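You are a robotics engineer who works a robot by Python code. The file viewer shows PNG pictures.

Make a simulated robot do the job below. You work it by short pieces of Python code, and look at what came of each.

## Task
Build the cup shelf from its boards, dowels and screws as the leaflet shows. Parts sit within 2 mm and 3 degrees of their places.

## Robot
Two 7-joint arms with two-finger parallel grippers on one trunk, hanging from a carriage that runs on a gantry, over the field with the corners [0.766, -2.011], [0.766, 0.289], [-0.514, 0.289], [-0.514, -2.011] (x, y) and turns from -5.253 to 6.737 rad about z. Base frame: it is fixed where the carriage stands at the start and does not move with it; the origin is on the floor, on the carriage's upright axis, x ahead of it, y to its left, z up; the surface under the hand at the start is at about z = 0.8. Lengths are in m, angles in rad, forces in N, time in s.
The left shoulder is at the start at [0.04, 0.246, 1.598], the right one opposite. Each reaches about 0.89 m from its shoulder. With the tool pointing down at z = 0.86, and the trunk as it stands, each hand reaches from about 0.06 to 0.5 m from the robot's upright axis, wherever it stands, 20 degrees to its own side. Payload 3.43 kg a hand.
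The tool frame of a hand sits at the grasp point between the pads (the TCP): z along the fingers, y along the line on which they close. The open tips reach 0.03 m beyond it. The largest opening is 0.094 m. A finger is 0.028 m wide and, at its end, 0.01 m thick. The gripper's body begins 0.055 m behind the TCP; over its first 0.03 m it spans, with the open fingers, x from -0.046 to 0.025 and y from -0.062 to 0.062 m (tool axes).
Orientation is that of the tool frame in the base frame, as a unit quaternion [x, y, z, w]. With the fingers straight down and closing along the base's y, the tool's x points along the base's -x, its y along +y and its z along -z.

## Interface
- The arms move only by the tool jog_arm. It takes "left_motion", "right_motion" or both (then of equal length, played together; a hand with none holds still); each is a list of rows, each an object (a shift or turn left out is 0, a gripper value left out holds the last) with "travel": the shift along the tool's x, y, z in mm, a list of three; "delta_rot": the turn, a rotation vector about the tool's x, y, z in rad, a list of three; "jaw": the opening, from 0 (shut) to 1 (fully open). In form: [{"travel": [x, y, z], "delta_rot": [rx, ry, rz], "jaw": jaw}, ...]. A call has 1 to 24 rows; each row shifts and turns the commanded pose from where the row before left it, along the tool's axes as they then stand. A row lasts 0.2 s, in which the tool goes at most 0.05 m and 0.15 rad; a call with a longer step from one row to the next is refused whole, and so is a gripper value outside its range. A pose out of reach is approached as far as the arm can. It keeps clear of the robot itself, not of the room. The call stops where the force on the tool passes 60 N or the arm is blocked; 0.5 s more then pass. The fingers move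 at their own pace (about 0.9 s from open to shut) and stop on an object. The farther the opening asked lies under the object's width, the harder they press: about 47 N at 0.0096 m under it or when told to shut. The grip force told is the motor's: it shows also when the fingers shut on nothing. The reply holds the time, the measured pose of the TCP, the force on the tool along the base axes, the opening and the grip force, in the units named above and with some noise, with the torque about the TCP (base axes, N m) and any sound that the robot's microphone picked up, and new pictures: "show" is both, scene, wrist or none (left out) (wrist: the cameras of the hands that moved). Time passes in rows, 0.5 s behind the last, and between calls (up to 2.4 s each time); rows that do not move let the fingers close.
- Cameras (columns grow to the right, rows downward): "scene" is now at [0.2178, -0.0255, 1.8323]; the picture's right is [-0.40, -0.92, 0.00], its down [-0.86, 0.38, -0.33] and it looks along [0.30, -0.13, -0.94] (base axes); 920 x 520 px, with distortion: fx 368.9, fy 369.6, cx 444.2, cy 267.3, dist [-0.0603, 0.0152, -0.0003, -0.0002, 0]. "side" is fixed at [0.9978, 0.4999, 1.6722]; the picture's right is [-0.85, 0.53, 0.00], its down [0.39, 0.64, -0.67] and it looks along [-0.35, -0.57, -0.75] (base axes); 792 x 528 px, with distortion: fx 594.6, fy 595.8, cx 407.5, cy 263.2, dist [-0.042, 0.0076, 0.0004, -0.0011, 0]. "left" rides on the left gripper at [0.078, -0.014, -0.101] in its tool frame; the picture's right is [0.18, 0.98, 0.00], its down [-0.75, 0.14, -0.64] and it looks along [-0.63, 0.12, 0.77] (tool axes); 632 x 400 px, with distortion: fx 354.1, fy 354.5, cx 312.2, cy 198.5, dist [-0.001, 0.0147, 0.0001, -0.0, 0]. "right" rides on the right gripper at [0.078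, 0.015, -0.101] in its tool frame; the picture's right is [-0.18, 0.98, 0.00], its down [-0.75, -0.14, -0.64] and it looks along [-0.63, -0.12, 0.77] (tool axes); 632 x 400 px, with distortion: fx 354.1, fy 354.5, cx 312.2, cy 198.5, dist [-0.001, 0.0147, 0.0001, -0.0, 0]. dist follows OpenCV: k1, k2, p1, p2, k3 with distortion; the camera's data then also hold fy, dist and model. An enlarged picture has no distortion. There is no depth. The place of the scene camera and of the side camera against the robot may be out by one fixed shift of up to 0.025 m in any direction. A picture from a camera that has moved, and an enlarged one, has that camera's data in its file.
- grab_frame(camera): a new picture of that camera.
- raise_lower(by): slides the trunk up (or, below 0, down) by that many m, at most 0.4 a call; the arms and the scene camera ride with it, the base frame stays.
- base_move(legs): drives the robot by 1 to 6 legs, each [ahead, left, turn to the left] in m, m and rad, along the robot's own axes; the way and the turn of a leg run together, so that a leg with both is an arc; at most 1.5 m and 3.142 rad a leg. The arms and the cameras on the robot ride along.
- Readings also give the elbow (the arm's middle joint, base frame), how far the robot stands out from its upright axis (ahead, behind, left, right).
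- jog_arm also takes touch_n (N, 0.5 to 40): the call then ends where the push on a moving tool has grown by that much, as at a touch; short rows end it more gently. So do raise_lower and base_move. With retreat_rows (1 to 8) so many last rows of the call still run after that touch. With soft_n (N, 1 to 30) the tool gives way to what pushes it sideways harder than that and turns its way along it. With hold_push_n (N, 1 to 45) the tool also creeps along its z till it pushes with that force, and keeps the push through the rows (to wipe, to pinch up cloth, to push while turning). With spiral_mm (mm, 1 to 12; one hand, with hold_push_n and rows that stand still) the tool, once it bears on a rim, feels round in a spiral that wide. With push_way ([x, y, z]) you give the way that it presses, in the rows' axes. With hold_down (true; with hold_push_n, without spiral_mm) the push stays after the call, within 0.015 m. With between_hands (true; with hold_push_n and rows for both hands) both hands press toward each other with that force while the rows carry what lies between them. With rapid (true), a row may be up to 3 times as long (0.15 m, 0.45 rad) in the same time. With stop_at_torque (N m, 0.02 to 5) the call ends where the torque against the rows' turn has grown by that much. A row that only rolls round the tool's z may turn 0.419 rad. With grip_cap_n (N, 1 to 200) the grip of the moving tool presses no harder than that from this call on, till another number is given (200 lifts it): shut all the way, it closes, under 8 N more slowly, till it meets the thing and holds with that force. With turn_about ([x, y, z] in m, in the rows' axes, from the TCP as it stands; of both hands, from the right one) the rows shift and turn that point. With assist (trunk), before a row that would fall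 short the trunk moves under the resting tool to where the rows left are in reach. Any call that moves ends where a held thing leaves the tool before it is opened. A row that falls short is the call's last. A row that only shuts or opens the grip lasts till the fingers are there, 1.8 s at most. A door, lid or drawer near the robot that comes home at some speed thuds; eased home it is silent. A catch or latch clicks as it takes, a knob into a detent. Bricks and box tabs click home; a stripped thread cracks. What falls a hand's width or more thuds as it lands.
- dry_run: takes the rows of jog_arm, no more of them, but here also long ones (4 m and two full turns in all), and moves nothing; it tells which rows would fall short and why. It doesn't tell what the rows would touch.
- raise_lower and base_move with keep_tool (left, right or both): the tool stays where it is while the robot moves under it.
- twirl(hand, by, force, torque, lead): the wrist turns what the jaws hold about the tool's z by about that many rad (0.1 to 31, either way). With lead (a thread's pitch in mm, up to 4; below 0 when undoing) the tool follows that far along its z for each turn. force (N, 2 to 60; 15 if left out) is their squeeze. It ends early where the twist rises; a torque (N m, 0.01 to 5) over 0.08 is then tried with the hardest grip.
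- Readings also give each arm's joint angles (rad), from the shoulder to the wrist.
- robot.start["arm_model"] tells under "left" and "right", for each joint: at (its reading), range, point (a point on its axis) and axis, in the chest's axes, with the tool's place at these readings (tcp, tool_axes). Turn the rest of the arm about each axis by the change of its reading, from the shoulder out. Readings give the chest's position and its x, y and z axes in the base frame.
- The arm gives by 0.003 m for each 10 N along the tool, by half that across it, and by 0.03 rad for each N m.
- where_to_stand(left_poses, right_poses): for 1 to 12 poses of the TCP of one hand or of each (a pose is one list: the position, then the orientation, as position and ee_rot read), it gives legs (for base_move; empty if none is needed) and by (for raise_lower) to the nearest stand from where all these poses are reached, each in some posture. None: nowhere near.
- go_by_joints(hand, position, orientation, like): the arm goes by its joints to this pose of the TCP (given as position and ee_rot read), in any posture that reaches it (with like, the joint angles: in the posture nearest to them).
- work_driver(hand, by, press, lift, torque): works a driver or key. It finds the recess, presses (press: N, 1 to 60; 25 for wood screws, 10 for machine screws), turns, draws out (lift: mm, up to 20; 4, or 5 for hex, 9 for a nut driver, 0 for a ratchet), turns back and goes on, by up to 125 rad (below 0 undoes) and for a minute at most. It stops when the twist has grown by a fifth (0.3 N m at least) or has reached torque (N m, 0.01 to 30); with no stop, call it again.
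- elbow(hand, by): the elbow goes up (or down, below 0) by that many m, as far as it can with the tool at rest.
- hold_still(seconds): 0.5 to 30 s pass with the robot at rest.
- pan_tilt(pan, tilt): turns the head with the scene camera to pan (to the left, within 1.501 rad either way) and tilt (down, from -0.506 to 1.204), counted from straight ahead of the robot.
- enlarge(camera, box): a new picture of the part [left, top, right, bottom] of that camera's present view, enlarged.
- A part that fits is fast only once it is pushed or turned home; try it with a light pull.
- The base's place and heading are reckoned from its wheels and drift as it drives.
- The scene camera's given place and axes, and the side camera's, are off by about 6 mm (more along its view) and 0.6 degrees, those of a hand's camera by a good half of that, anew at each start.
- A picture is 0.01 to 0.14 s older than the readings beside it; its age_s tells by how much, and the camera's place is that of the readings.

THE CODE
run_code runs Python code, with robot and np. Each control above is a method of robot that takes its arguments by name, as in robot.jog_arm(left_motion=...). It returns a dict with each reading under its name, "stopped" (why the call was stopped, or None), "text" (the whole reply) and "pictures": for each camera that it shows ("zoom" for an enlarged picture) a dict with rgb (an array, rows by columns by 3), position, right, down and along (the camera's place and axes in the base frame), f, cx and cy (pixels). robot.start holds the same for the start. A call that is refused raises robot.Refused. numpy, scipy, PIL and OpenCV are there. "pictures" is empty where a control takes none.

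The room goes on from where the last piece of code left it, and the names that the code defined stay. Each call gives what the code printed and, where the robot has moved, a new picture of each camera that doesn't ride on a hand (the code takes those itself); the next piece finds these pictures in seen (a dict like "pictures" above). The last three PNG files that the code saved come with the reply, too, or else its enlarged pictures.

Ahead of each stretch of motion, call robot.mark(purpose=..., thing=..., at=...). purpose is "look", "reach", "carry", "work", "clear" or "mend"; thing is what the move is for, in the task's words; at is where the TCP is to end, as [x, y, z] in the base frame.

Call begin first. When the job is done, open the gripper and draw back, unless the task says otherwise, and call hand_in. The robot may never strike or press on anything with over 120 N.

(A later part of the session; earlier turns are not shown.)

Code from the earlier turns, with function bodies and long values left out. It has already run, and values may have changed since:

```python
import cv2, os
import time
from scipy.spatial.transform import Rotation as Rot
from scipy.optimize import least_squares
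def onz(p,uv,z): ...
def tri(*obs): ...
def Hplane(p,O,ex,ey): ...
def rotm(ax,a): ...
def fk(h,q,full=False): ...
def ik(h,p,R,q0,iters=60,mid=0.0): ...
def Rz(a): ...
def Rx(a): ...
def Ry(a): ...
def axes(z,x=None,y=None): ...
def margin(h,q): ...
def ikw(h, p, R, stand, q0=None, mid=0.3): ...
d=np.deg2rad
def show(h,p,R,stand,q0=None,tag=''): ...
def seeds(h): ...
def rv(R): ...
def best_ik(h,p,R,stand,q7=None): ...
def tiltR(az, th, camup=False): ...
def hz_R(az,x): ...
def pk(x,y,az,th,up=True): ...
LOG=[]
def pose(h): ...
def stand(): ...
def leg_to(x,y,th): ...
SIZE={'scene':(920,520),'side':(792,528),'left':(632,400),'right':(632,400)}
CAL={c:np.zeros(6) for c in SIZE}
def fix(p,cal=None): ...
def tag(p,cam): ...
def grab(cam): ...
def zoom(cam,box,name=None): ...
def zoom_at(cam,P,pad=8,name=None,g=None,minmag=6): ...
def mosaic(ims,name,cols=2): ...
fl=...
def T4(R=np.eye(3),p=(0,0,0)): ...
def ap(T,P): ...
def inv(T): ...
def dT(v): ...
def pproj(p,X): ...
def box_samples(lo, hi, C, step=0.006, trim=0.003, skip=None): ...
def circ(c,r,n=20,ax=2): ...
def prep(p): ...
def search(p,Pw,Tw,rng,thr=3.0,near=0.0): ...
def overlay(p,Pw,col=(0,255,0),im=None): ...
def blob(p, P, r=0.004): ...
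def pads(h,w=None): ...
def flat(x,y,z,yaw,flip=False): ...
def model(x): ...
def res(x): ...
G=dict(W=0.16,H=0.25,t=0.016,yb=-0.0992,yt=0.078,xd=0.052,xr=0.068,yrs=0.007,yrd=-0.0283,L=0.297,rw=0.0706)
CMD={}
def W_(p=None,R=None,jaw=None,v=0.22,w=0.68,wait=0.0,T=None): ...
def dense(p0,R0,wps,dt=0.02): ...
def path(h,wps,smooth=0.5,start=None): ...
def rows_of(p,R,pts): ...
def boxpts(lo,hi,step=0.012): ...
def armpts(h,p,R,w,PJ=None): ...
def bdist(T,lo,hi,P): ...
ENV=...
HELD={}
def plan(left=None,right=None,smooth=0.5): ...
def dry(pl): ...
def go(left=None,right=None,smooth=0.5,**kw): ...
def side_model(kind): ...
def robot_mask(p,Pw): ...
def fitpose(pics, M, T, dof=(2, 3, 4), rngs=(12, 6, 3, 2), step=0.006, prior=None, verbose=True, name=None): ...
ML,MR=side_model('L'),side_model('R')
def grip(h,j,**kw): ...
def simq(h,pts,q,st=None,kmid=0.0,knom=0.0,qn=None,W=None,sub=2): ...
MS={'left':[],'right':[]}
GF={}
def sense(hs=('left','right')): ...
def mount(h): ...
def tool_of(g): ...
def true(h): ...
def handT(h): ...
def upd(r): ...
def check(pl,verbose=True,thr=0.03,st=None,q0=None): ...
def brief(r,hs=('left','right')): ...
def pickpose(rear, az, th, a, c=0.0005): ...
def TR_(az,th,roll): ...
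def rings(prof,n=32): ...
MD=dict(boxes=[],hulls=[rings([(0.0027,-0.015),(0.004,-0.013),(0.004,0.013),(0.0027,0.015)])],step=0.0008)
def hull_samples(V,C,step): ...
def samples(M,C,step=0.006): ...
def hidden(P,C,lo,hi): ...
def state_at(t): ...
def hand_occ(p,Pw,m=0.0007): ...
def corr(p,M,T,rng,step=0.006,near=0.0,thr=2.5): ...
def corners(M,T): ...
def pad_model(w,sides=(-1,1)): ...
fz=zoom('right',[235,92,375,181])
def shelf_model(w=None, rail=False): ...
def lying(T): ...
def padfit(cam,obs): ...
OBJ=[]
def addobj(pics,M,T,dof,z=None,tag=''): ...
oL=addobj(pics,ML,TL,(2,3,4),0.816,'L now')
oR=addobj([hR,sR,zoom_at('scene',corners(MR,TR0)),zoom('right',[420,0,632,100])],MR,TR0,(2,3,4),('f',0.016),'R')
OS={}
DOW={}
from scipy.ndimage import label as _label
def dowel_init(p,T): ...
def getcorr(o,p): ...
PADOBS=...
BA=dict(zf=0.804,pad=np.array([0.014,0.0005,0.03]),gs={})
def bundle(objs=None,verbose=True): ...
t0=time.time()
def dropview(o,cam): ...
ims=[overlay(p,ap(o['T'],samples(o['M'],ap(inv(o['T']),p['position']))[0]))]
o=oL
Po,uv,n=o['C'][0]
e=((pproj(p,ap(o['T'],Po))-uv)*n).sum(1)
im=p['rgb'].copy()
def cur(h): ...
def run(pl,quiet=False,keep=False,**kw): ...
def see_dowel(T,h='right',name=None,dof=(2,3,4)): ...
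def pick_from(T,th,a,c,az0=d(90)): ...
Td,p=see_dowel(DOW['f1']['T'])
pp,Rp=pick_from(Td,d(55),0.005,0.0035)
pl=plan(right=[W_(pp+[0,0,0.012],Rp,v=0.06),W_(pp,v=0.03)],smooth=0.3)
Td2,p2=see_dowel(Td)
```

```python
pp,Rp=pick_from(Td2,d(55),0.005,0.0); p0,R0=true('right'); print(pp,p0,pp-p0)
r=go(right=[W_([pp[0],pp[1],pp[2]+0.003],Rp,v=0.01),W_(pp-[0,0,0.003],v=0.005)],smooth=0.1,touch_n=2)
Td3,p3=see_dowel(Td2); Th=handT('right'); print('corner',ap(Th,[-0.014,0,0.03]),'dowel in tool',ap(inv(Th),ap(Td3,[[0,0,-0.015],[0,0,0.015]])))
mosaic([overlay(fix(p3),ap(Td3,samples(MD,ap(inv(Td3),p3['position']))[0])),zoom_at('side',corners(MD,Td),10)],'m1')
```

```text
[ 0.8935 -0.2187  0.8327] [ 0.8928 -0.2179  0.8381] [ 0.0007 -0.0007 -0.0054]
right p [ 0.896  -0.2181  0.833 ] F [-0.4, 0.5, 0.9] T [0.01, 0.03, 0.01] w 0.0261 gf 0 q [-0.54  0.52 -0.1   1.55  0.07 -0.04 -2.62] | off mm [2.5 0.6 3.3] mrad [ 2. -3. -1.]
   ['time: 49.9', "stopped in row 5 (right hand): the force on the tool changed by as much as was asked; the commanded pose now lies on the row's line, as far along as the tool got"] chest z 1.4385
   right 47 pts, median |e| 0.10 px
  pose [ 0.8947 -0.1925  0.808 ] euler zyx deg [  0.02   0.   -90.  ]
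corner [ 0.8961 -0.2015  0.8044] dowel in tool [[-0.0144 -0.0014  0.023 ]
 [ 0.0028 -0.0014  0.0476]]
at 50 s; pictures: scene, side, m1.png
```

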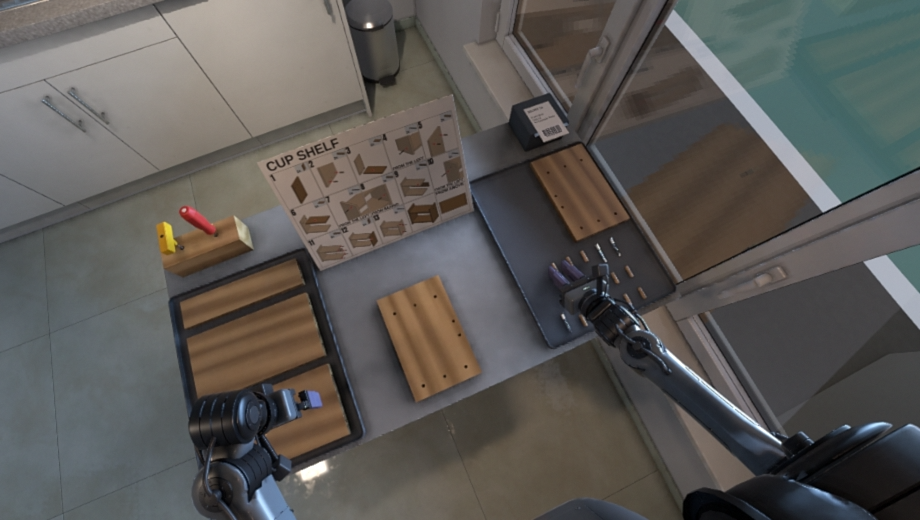

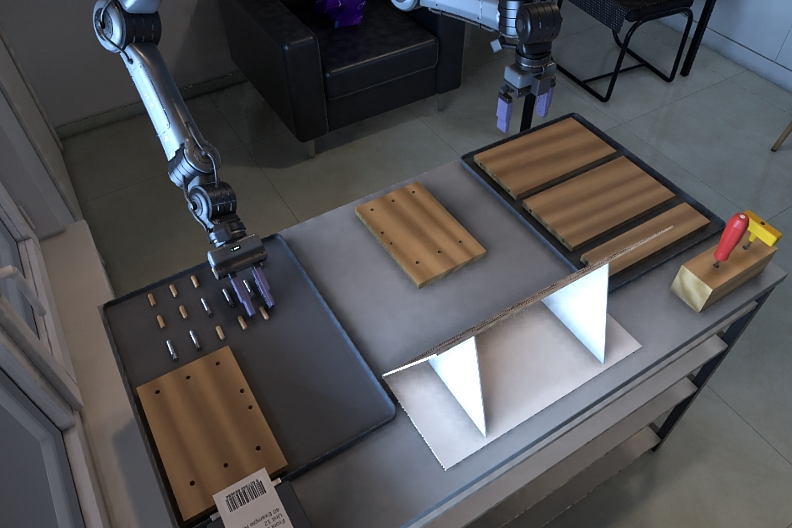

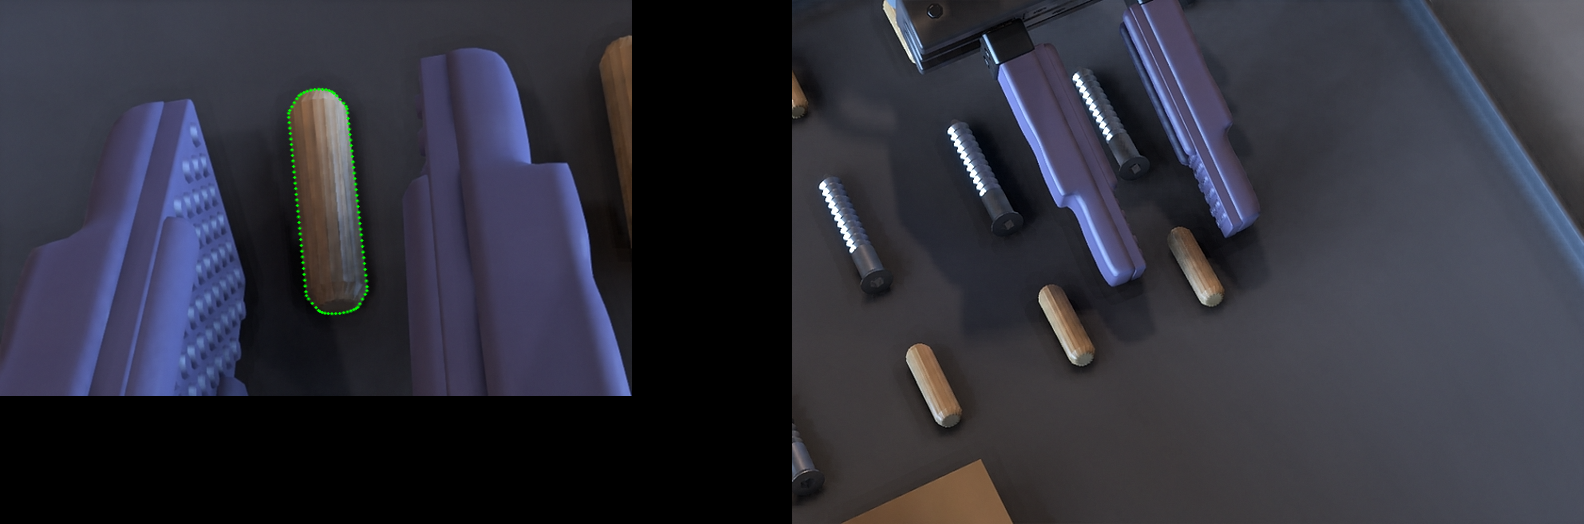

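```python
grip('right',0,grip_cap_n=30)
robot.mark(purpose='carry',thing='dowel',at=[0.50,-0.32,0.85])
go(right=[W_(true('right')[0]+[0,0,0.02],v=0.05)],smooth=0.3)
def held_fit(M,Tin,h='right',extra=(),rngs=(12,6,3,2),name=None,prior=(0.05,0.01,0.001,0.0003,0.002)):
    # pose of a held pin in the tool frame: turns about tool y and about its cross axis, shift
    Th=handT(h); p=zoom_at(h,corners(M,Th@Tin),20,g=GF[h]); pics=[p]+[zoom_at(c,corners(M,Th@Tin),10) for c in extra]
    T=fitpose(pics,M,Th@Tin,dof=range(6),rngs=rngs,name=name,prior=[0.03,0.03,0.03,0.001,0.001,0.001]); return inv(Th)@T,pics
Tin=inv(Th)@Td3; Tin[1,3]=0
Th=handT('right'); P=corners(MD,Th@Tin)
ps_=[zoom_at('right',P,25),zoom_at('side',P,10),zoom_at('scene',P,10)]
mosaic([overlay(p,ap(Th@Tin,samples(MD,ap(inv(Th@Tin),p['position']))[0])) for p in ps_[:1]]+ps_,'m1')
```

```text
right p [ 0.8954 -0.2186  0.8334] F [0.2, -0.8, -0.4] T [0.05, -0.02, 0.02] w 0.0064 gf 27 q [-0.54  0.52 -0.1   1.55  0.07 -0.04 -2.62]
   ['time: 51.2'] chest z 1.4386
right p [ 0.8934 -0.2186  0.8533] F [-0.5, -1.0, -0.2] T [-0.01, 0.01, -0.01] w 0.0064 gf 27 q [-0.58  0.54 -0.09  1.63  0.07 -0.09 -2.61] | off mm [-2.  -0.  -0.1] mrad [-1. -1. -0.]
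   ['time: 52.3'] chest z 1.4386
at 52 s; pictures: scene, side, m1.png
```

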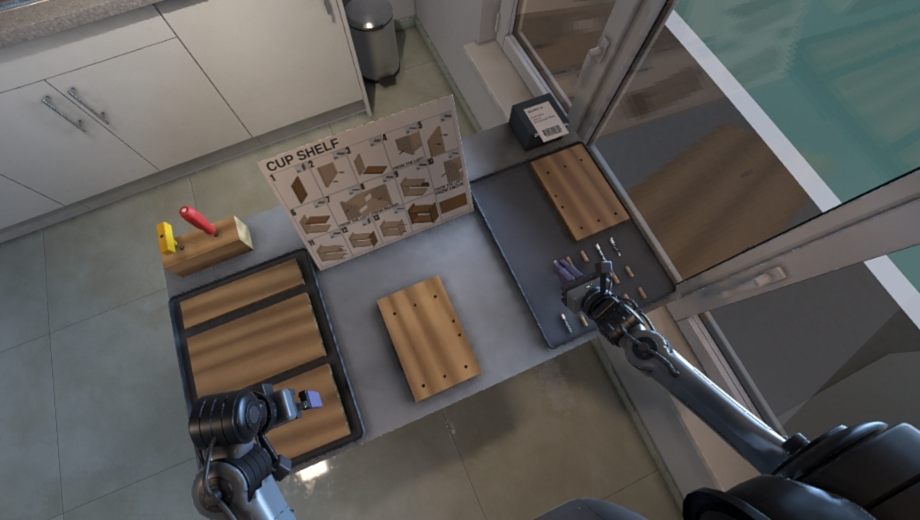

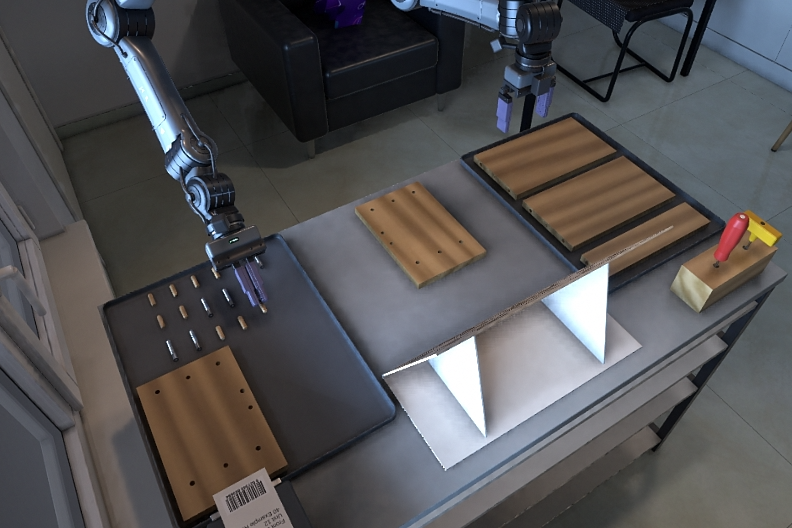

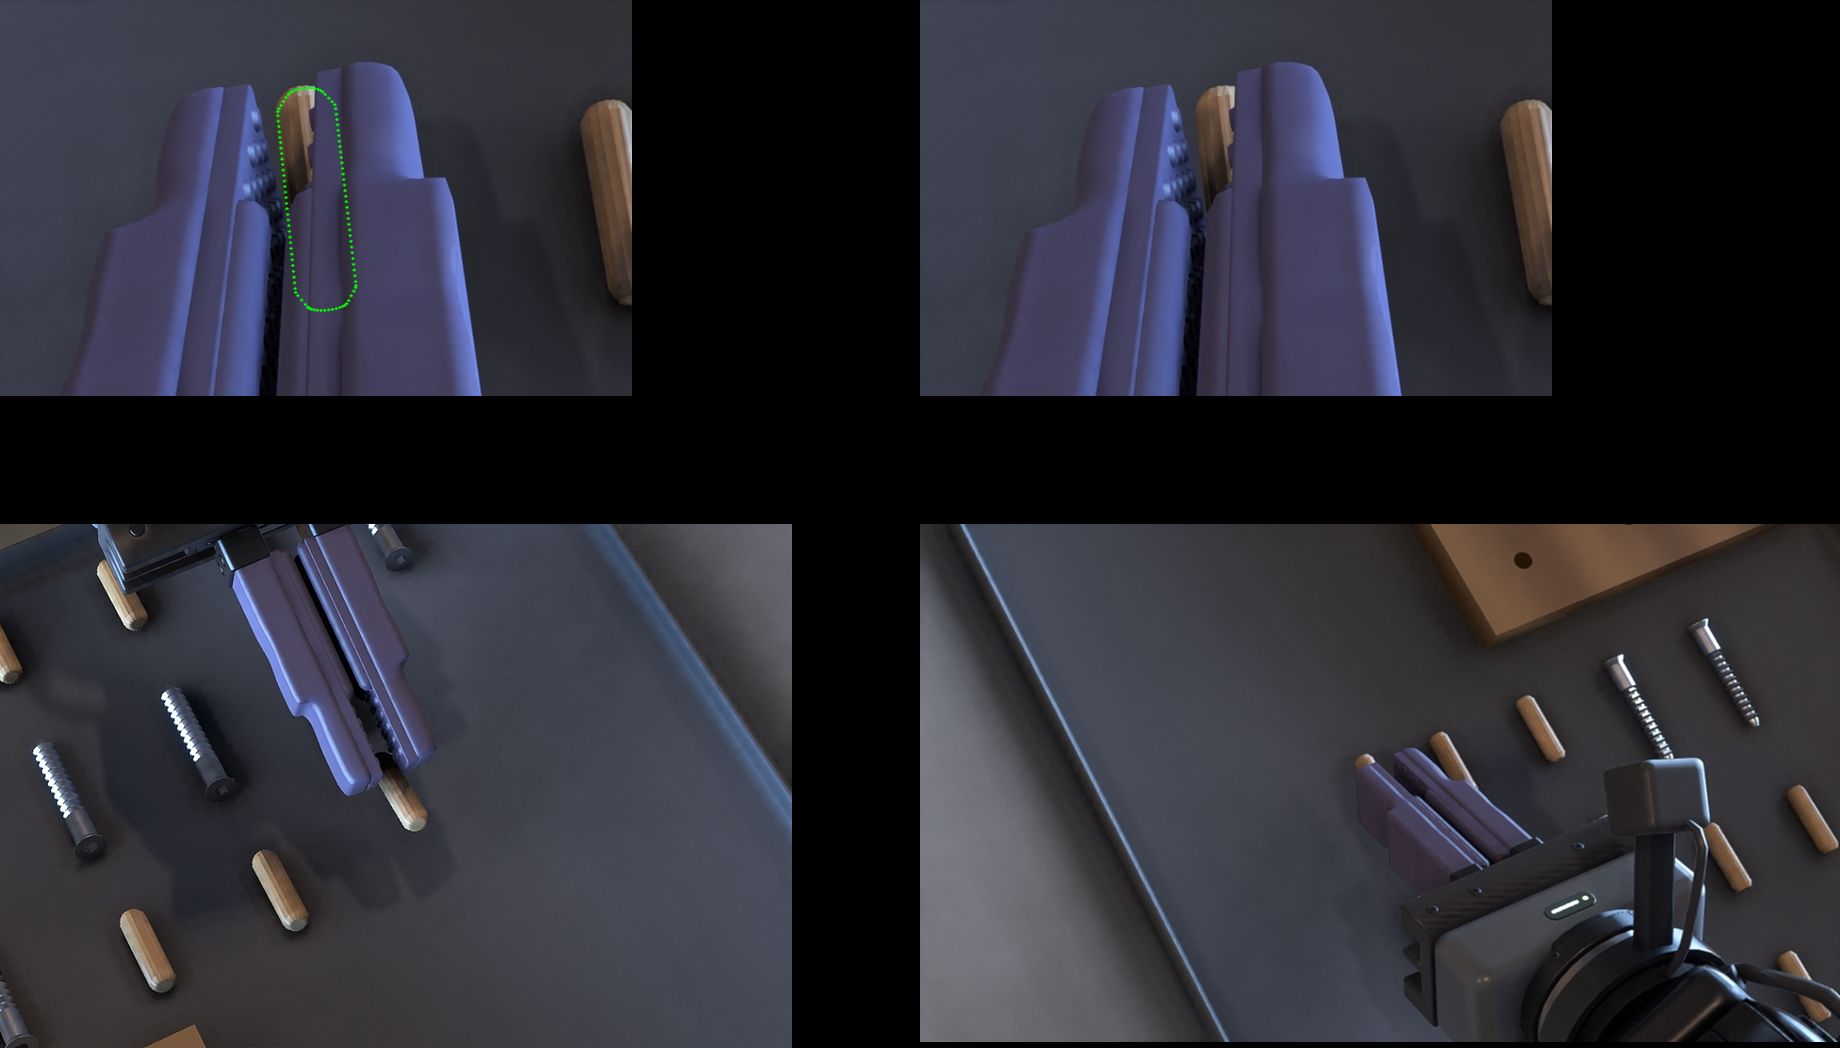

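```python
TL=oL['T'].copy(); ENV['sideL']=(TL,*ML['boxes'][0])
def ins_pose(hole,Tin,az,gap,half=0.015):
    u=Tin[:3,2]; th=np.arctan2(u[0],u[2]); R=tiltR(az,th); tip=ap(Tin,[0,0,half]); return np.array(hole)+[0,0,gap]-R@tip,R
if Tin[2,2]<0: Tin=Tin@T4(Rx(np.pi))
print(Tin)
HELD['right']=ap(Tin,rings([(0.004,-0.015),(0.004,0.015)],8))
hole=ap(TL,[-G['xd'],G['yb'],0]); pi_,Ri=ins_pose(hole,Tin,d(180),0.008)
def slerp(A,B,s): return A@Rot.from_rotvec(s*Rot.from_matrix(A.T@B).as_rotvec()).as_matrix()
p0,R0=true('right')
pl=plan(right=[W_(p0+[-0.05,-0.02,0.05],slerp(R0,Ri,0.2)),W_(pi_+[0.03,0,0.05],slerp(R0,Ri,0.92)),W_(pi_,Ri,v=0.1)]); check(pl); r=dry(pl)
if 'every row' in r['text']:
    robot.mark(purpose='carry',thing='dowel',at=[float(v) for v in pi_])
    run(pl)
    Th=handT('right'); P=np.vstack([corners(MD,Th@Tin),hole])
    ps_=[zoom_at('right',P,25),zoom_at('side',P,10),zoom_at('scene',P,10)]
    def ov(p,*MT):
        p=fix(p); im=None
        for M,T in MT: im=overlay(p,ap(T,samples(M,ap(inv(T),p['position']))[0]),im=im)
        return im
    mosaic([ov(p,(MD,Th@Tin),(ML,TL)) for p in ps_]+[ps_[0]],'m1')
```

```text
[[-0.0016 -0.8203  0.5719 -0.0058]
 [ 1.     -0.0029 -0.0013  0.    ]
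 [ 0.0027  0.5719  0.8203  0.0353]
 [ 0.      0.      0.      1.    ]]
right 20 rows, margin 0.02 (j2@13), short 0.005, q [-0.37 -0.31  0.18  1.69 -1.23 -1.18 -0.67] elbow [ 0.64 -0.62  1.13]
  near: ['right held-sideL 8mm@19', 'right fing-sideL 16mm@19', 'right held-trayR 23mm@0', 'right fing-trayR 24mm@0', 'right held-table 24mm@19', 'right fing-table 28mm@0']
dry: every row is in reach
right p [ 0.5151 -0.3181  0.8654] F [0.2, -0.7, -0.4] T [-0.03, -0.03, -0.03] w 0.0064 gf 27 q [-0.19  0.31 -0.47  1.73 -1.01 -0.72 -0.06] | off mm [0.2 2.1 0.8] mrad [2. 4. 2.]
   ['time: 57.9'] chest z 1.4375
at 58 s; pictures: scene, side, m1.png
```

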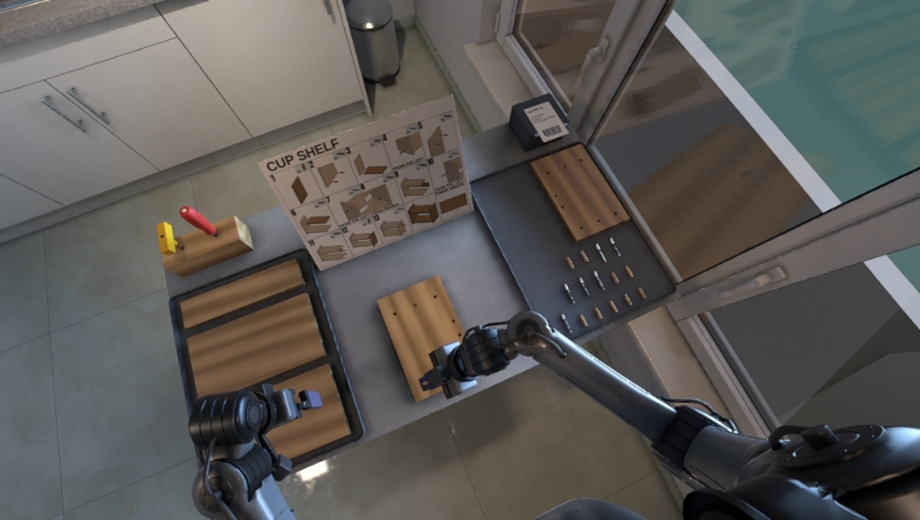

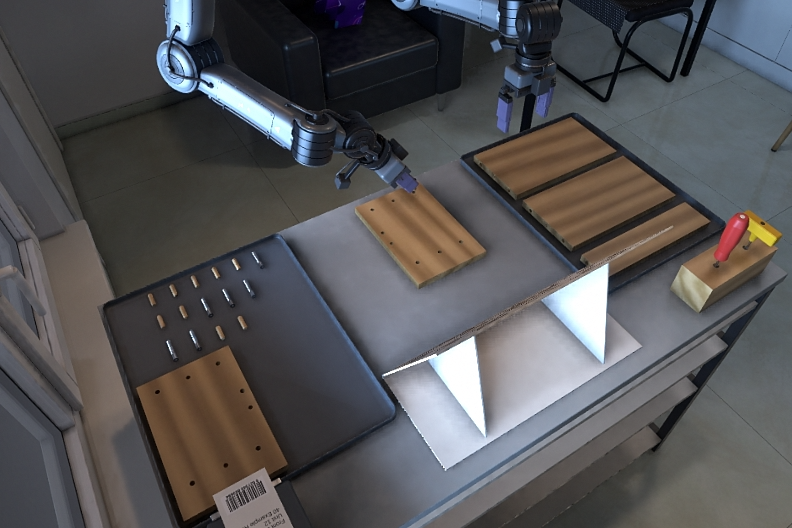

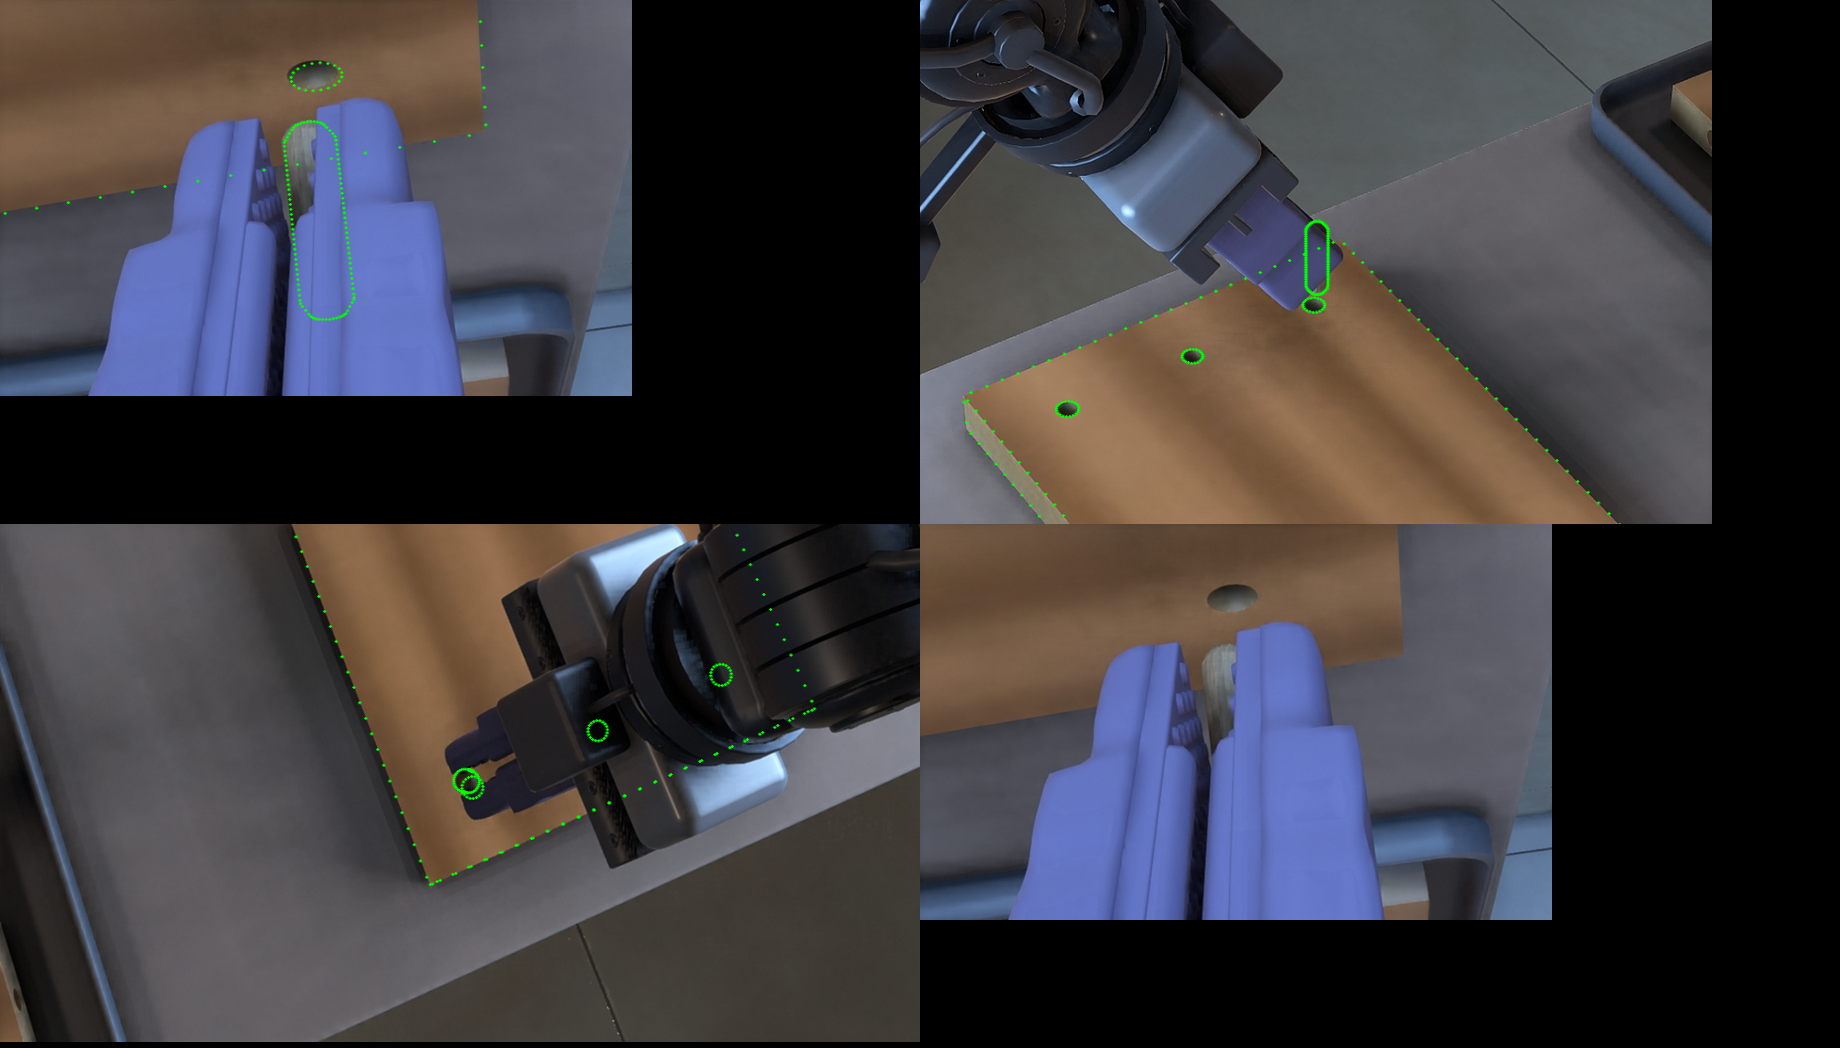

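```python
def seeobj(h,M,T,P=None,name=None,rngs=(10,5,2),prior=(0.003,0.003,0.003,0.001,0.001,0.001),verbose=True,step=0.003):
    W,H=SIZE[h]; pics=[zoom(h,[0,0,380,240]),zoom(h,[252,0,632,240])]
    if P is not None: pics.append(zoom_at(h,P,30,g=GF[h]))
    return fitpose(pics,M,T,dof=range(6),rngs=rngs,prior=prior,name=name,verbose=verbose,step=step),pics
Ta,pics=seeobj('right',ML,TL,P=[hole],name='m1'); oL['pics']+=pics
ha=ap(Ta,[-G['xd'],G['yb'],0]); tipw=ap(handT('right')@Tin,[0,0,0.015]); print('hole - tip mm',1000*(ha-tipw))
pi_,Ri=ins_pose(ha,Tin,d(180),0.002)
go(right=[W_(pi_+[0,0,0.002],Ri,v=0.015),W_(pi_,v=0.01)],smooth=0.2)
Ta,pics=seeobj('right',ML,TL,P=[hole],name='m1')
ha=ap(Ta,[-G['xd'],G['yb'],0]); tipw=ap(handT('right')@Tin,[0,0,0.015]); print('hole - tip mm',1000*(ha-tipw))
```

```text
right 113 pts, median |e| 0.06 px
   right 58 pts, median |e| 0.11 px
   right 16 pts, median |e| 0.11 px
  pose [ 0.5433 -0.2205  0.8164] euler zyx deg [0.03 0.01 0.1 ]
hole - tip mm [ 1.3234 -1.6718 -8.5931]
right p [ 0.5166 -0.3204  0.8583] F [0.6, 0.6, 0.3] T [-0.03, -0.02, -0.04] w 0.0064 gf 27 q [-0.2   0.31 -0.48  1.71 -0.98 -0.72 -0.08] | off mm [ 0.3 -0.6 -0.6] mrad [-1. -4. -8.]
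   ['time: 59.1'] chest z 1.4375
   right 100 pts, median |e| 0.05 px
   right 45 pts, median |e| 0.11 px
   right 6 pts, median |e| 0.15 px
  pose [ 0.5433 -0.2205  0.8168] euler zyx deg [-0.04  0.07  0.11]
hole - tip mm [-0.5983  0.5193 -0.8393]
at 59 s; pictures: scene, side, m1.png
```

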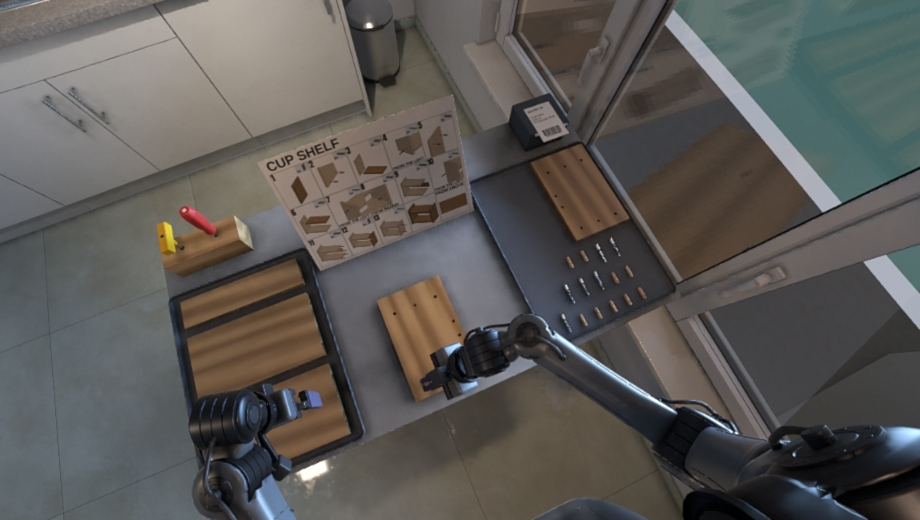

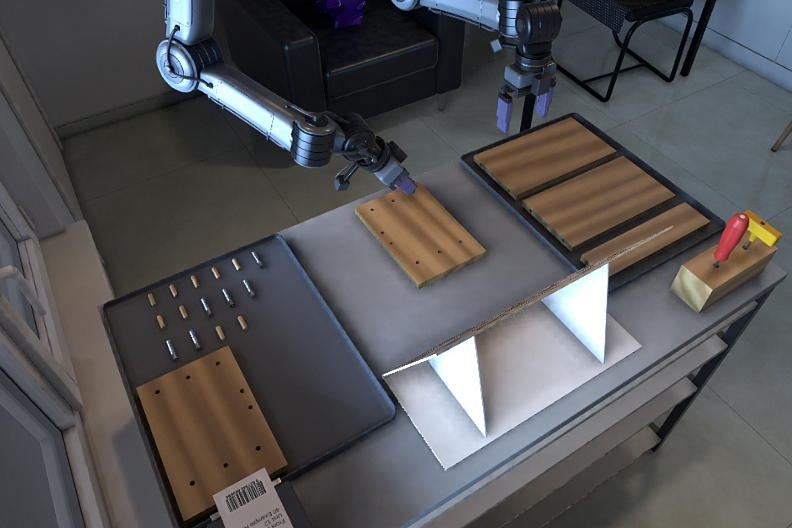

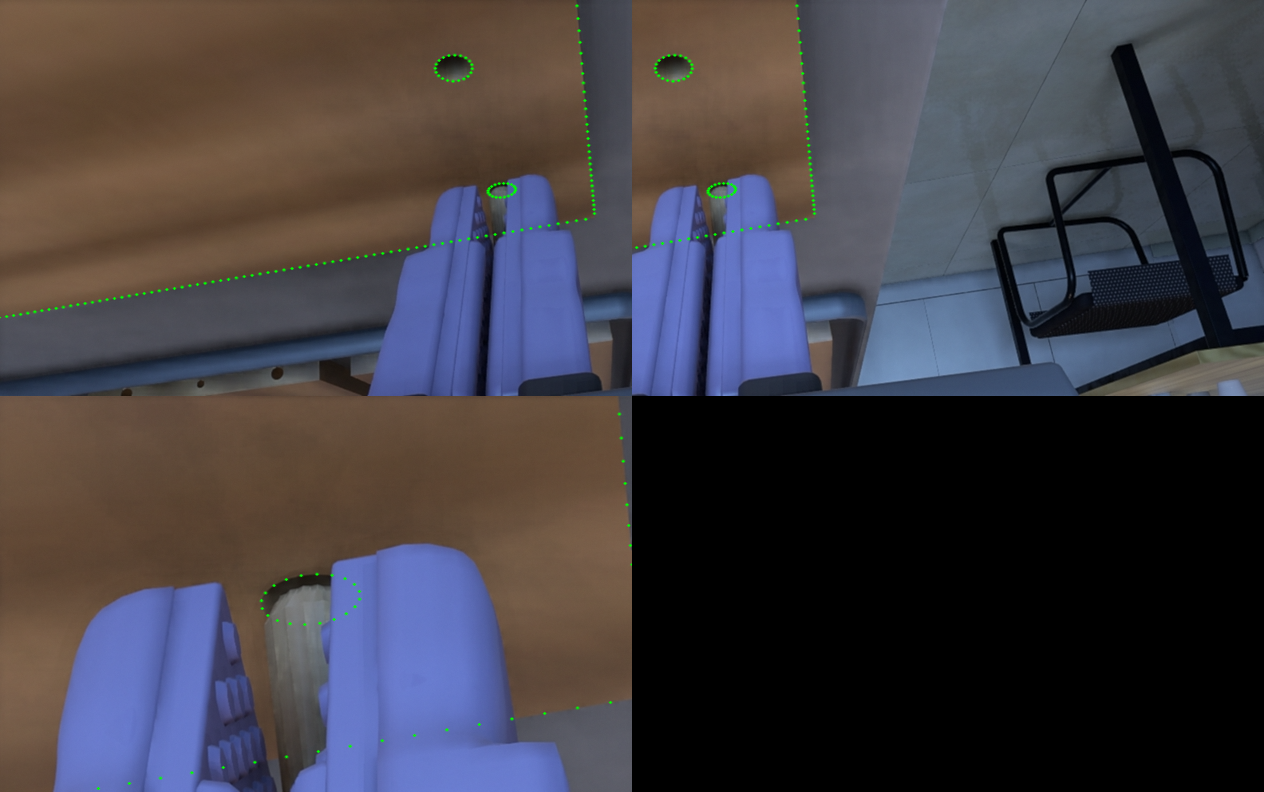

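```python
robot.mark(purpose='work',thing='dowel',at=[float(v) for v in pi_-[0,0,0.009]])
p0,R0=true('right')
r=go(right=[W_(p0+[-0.0003,0.0003,-0.008],v=0.006)],smooth=0.1,touch_n=12)
Ta,pics=seeobj('right',ML,TL,P=[hole],verbose=False)
ha=ap(Ta,[-G['xd'],G['yb'],0]); tipw=ap(handT('right')@Tin,[0,0,0.015]); print('hole - tip mm',1000*(ha-tipw),Ta[:3,3])
mosaic([pics[2],zoom_at('side',[hole],10)],'m1')
```

```text
right p [ 0.5146 -0.3223  0.8521] F [1.4, -1.7, 6.4] T [-0.04, 0.11, 0.02] w 0.0064 gf 27 q [-0.19  0.3  -0.48  1.69 -0.97 -0.71 -0.11] | off mm [-1.7 -2.2  1.8] mrad [2. 5. 4.]
   ['time: 61.0'] chest z 1.4376
hole - tip mm [ 0.3513 -0.0507  4.8497] [ 0.5416 -0.2228  0.8166]
at 61 s; pictures: scene, side, m1.png
```

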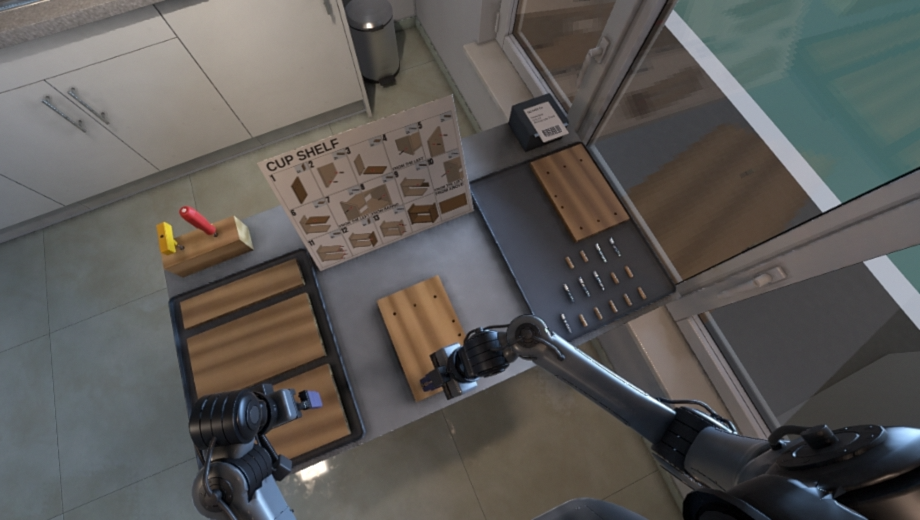

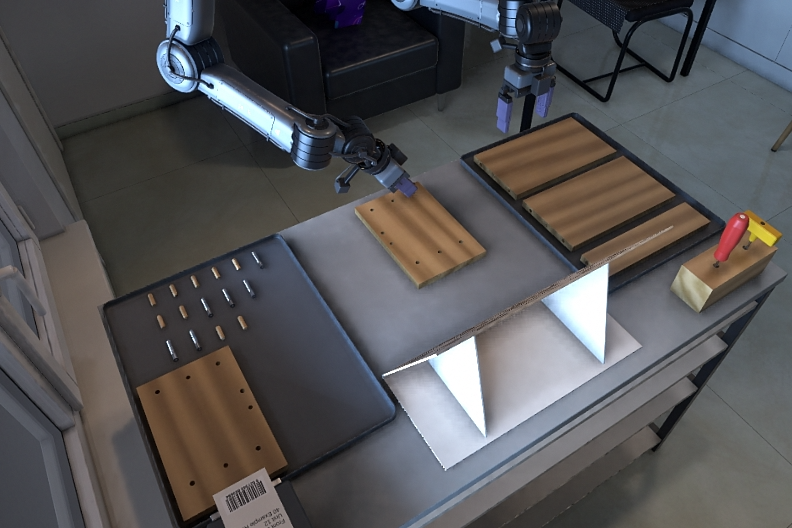

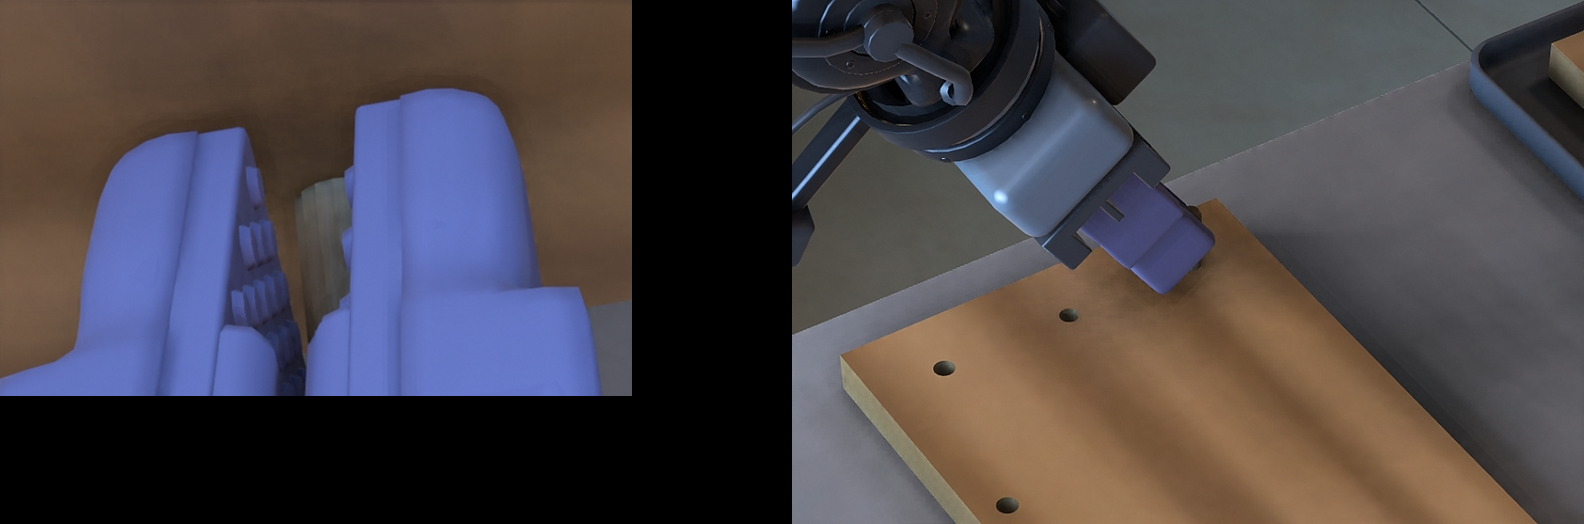

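```python
def seefix(M,T,dof=(2,3,4),cams=('scene','side'),name=None,rngs=(12,6,3,2),verbose=True):
    pics=[zoom_at(c,corners(M,T)) for c in cams]; return fitpose(pics,M,T,dof=dof,name=name,rngs=rngs,verbose=verbose)
print('fixed cams'); T2=seefix(ML,TL)
p0,R0=true('right')
r=go(right=[W_(p0+[0,0,-0.0025],v=0.006)],smooth=0.1,touch_n=12)
Ta,pics=seeobj('right',ML,T2,P=[hole],verbose=False)
ha=ap(Ta,[-G['xd'],G['yb'],0]); tipw=ap(handT('right')@Tin,[0,0,0.015]); print('hole - tip mm',1000*(ha-tipw),Ta[:3,3]); T2=seefix(ML,TL)
```

```text
fixed cams
   scene 166 pts, median |e| 0.42 px
   side 276 pts, median |e| 0.15 px
  pose [ 0.5418 -0.2207  0.816 ] euler zyx deg [0.44 0.   0.  ]
right p [ 0.5162 -0.3204  0.8509] F [2.1, -2.6, 11.0] T [-0.05, 0.21, 0.01] w 0.0064 gf 27 q [-0.19  0.3  -0.48  1.68 -0.96 -0.7  -0.11] | off mm [1.5 1.9 1.2] mrad [-0.  1. -2.]
   ['time: 62.0'] chest z 1.4376
hole - tip mm [ 0.3658 -0.0486  6.1226] [ 0.5434 -0.221   0.8167]
   scene 164 pts, median |e| 0.24 px
   side 279 pts, median |e| 0.14 px
  pose [ 0.5418 -0.2206  0.816 ] euler zyx deg [0.43 0.   0.  ]
at 62 s; pictures: scene, side, 275_zoom.png, 277_zoom.png, 279_zoom.png
```

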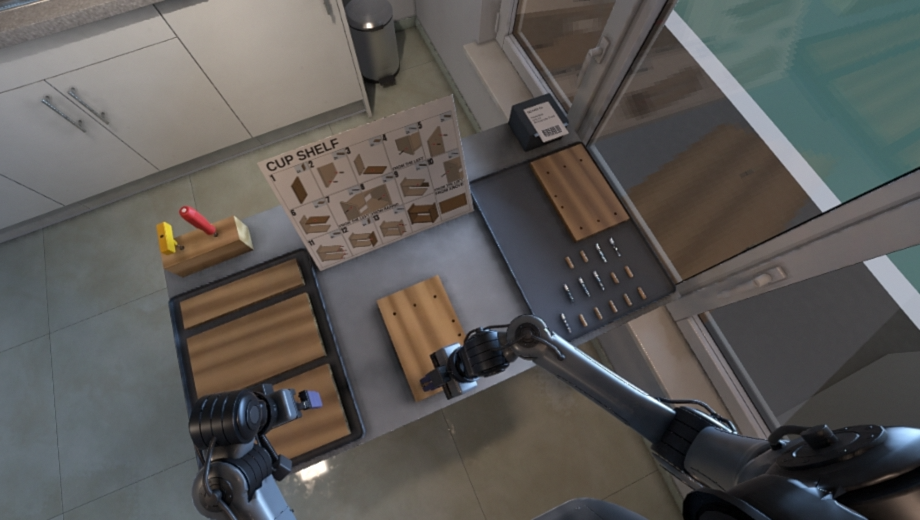

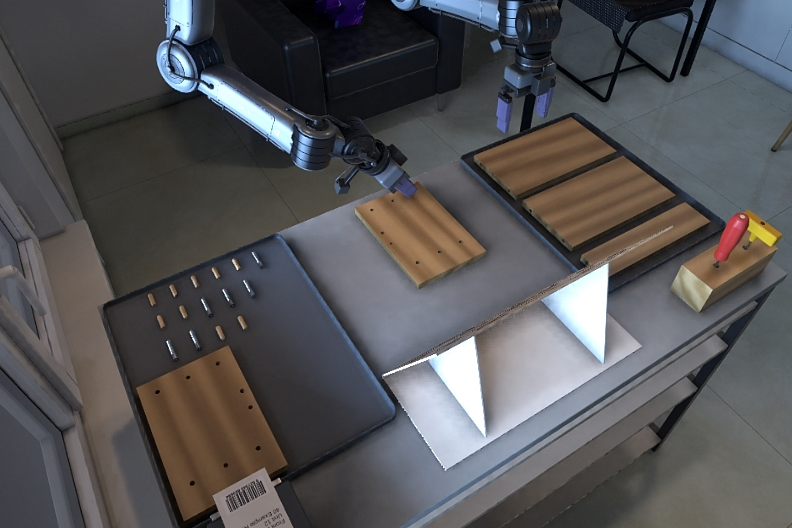

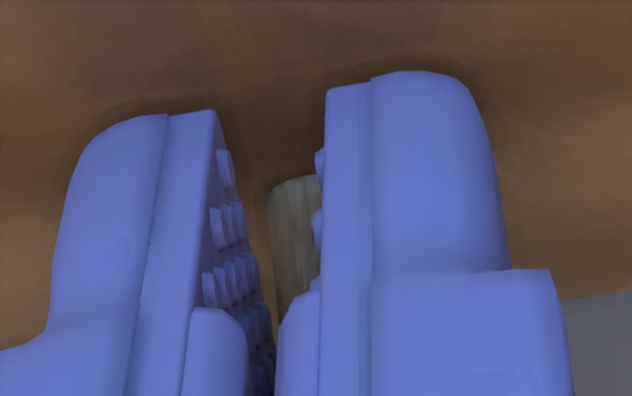

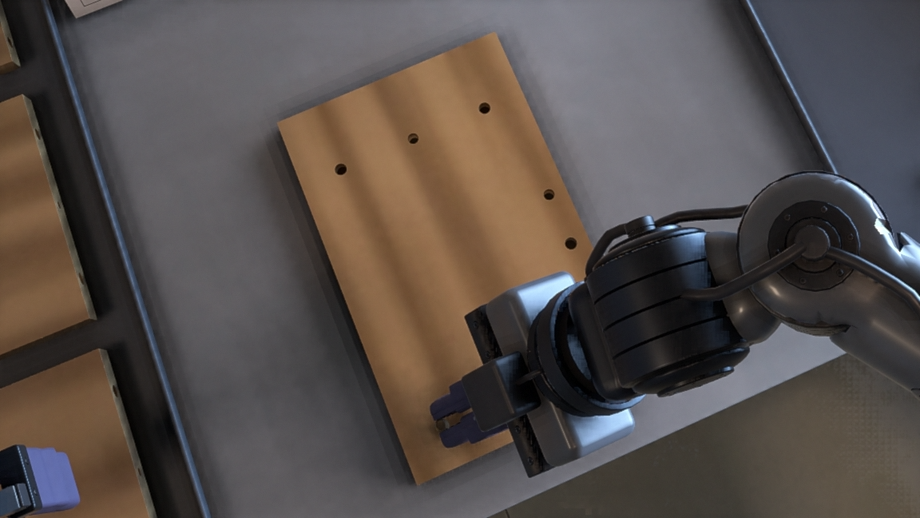

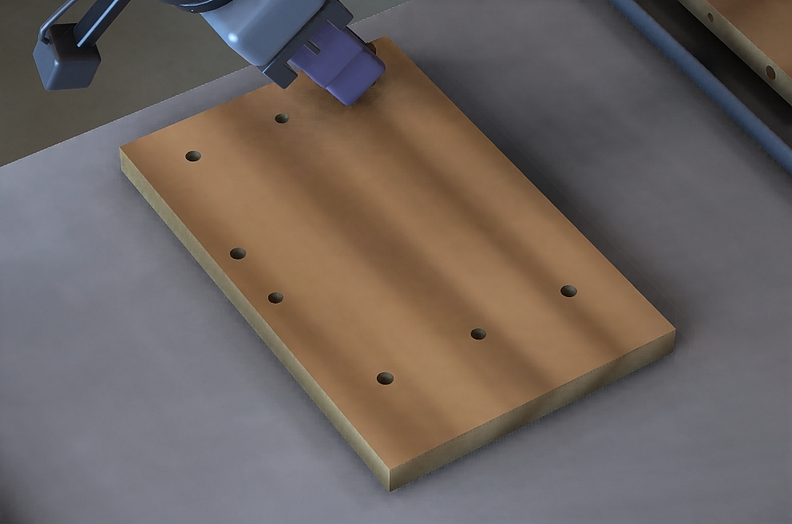

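```python
TL=T2.copy(); u_t=Tin[:3,2].copy()
p0,R0=true('right'); HELD.clear()
pl=plan(right=[W_(wait=0.5,jaw=0.17),W_(p0+[-0.016,0,0.0085],v=0.04)],smooth=0.2)
run(pl)
grip('right',0,grip_cap_n=200)
Ta,pics=seeobj('right',ML,TL,P=[hole],verbose=False); h0=ap(inv(handT('right')),ap(Ta,[-G['xd'],G['yb'],0])); print('hole in tool',h0, 'front corner height',(h0-[0.014,0,0.03])@u_t)
mosaic([pics[2],zoom_at('side',[hole],10)],'m1')
```

```text
right p [ 0.5004 -0.3192  0.8557] F [0.7, 0.1, -0.3] T [0.02, 0.0, -0.02] w 0.0167 gf 0 q [-0.18  0.28 -0.5   1.69 -0.96 -0.74 -0.1 ] | off mm [ 0.2  1.2 -3.6] mrad [-4. -7.  1.]
   ['time: 64.1'] chest z 1.4375
right p [ 0.4992 -0.3212  0.8563] F [-0.2, 0.3, 0.2] T [0.03, 0.0, 0.0] w 0.0059 gf 47 q [-0.18  0.28 -0.51  1.69 -0.95 -0.74 -0.1 ]
   ['time: 64.8'] chest z 1.4375
hole in tool [ 0.0158 -0.0001  0.036 ] front corner height 0.0059236811948774355
at 65 s; pictures: scene, side, m1.png
```

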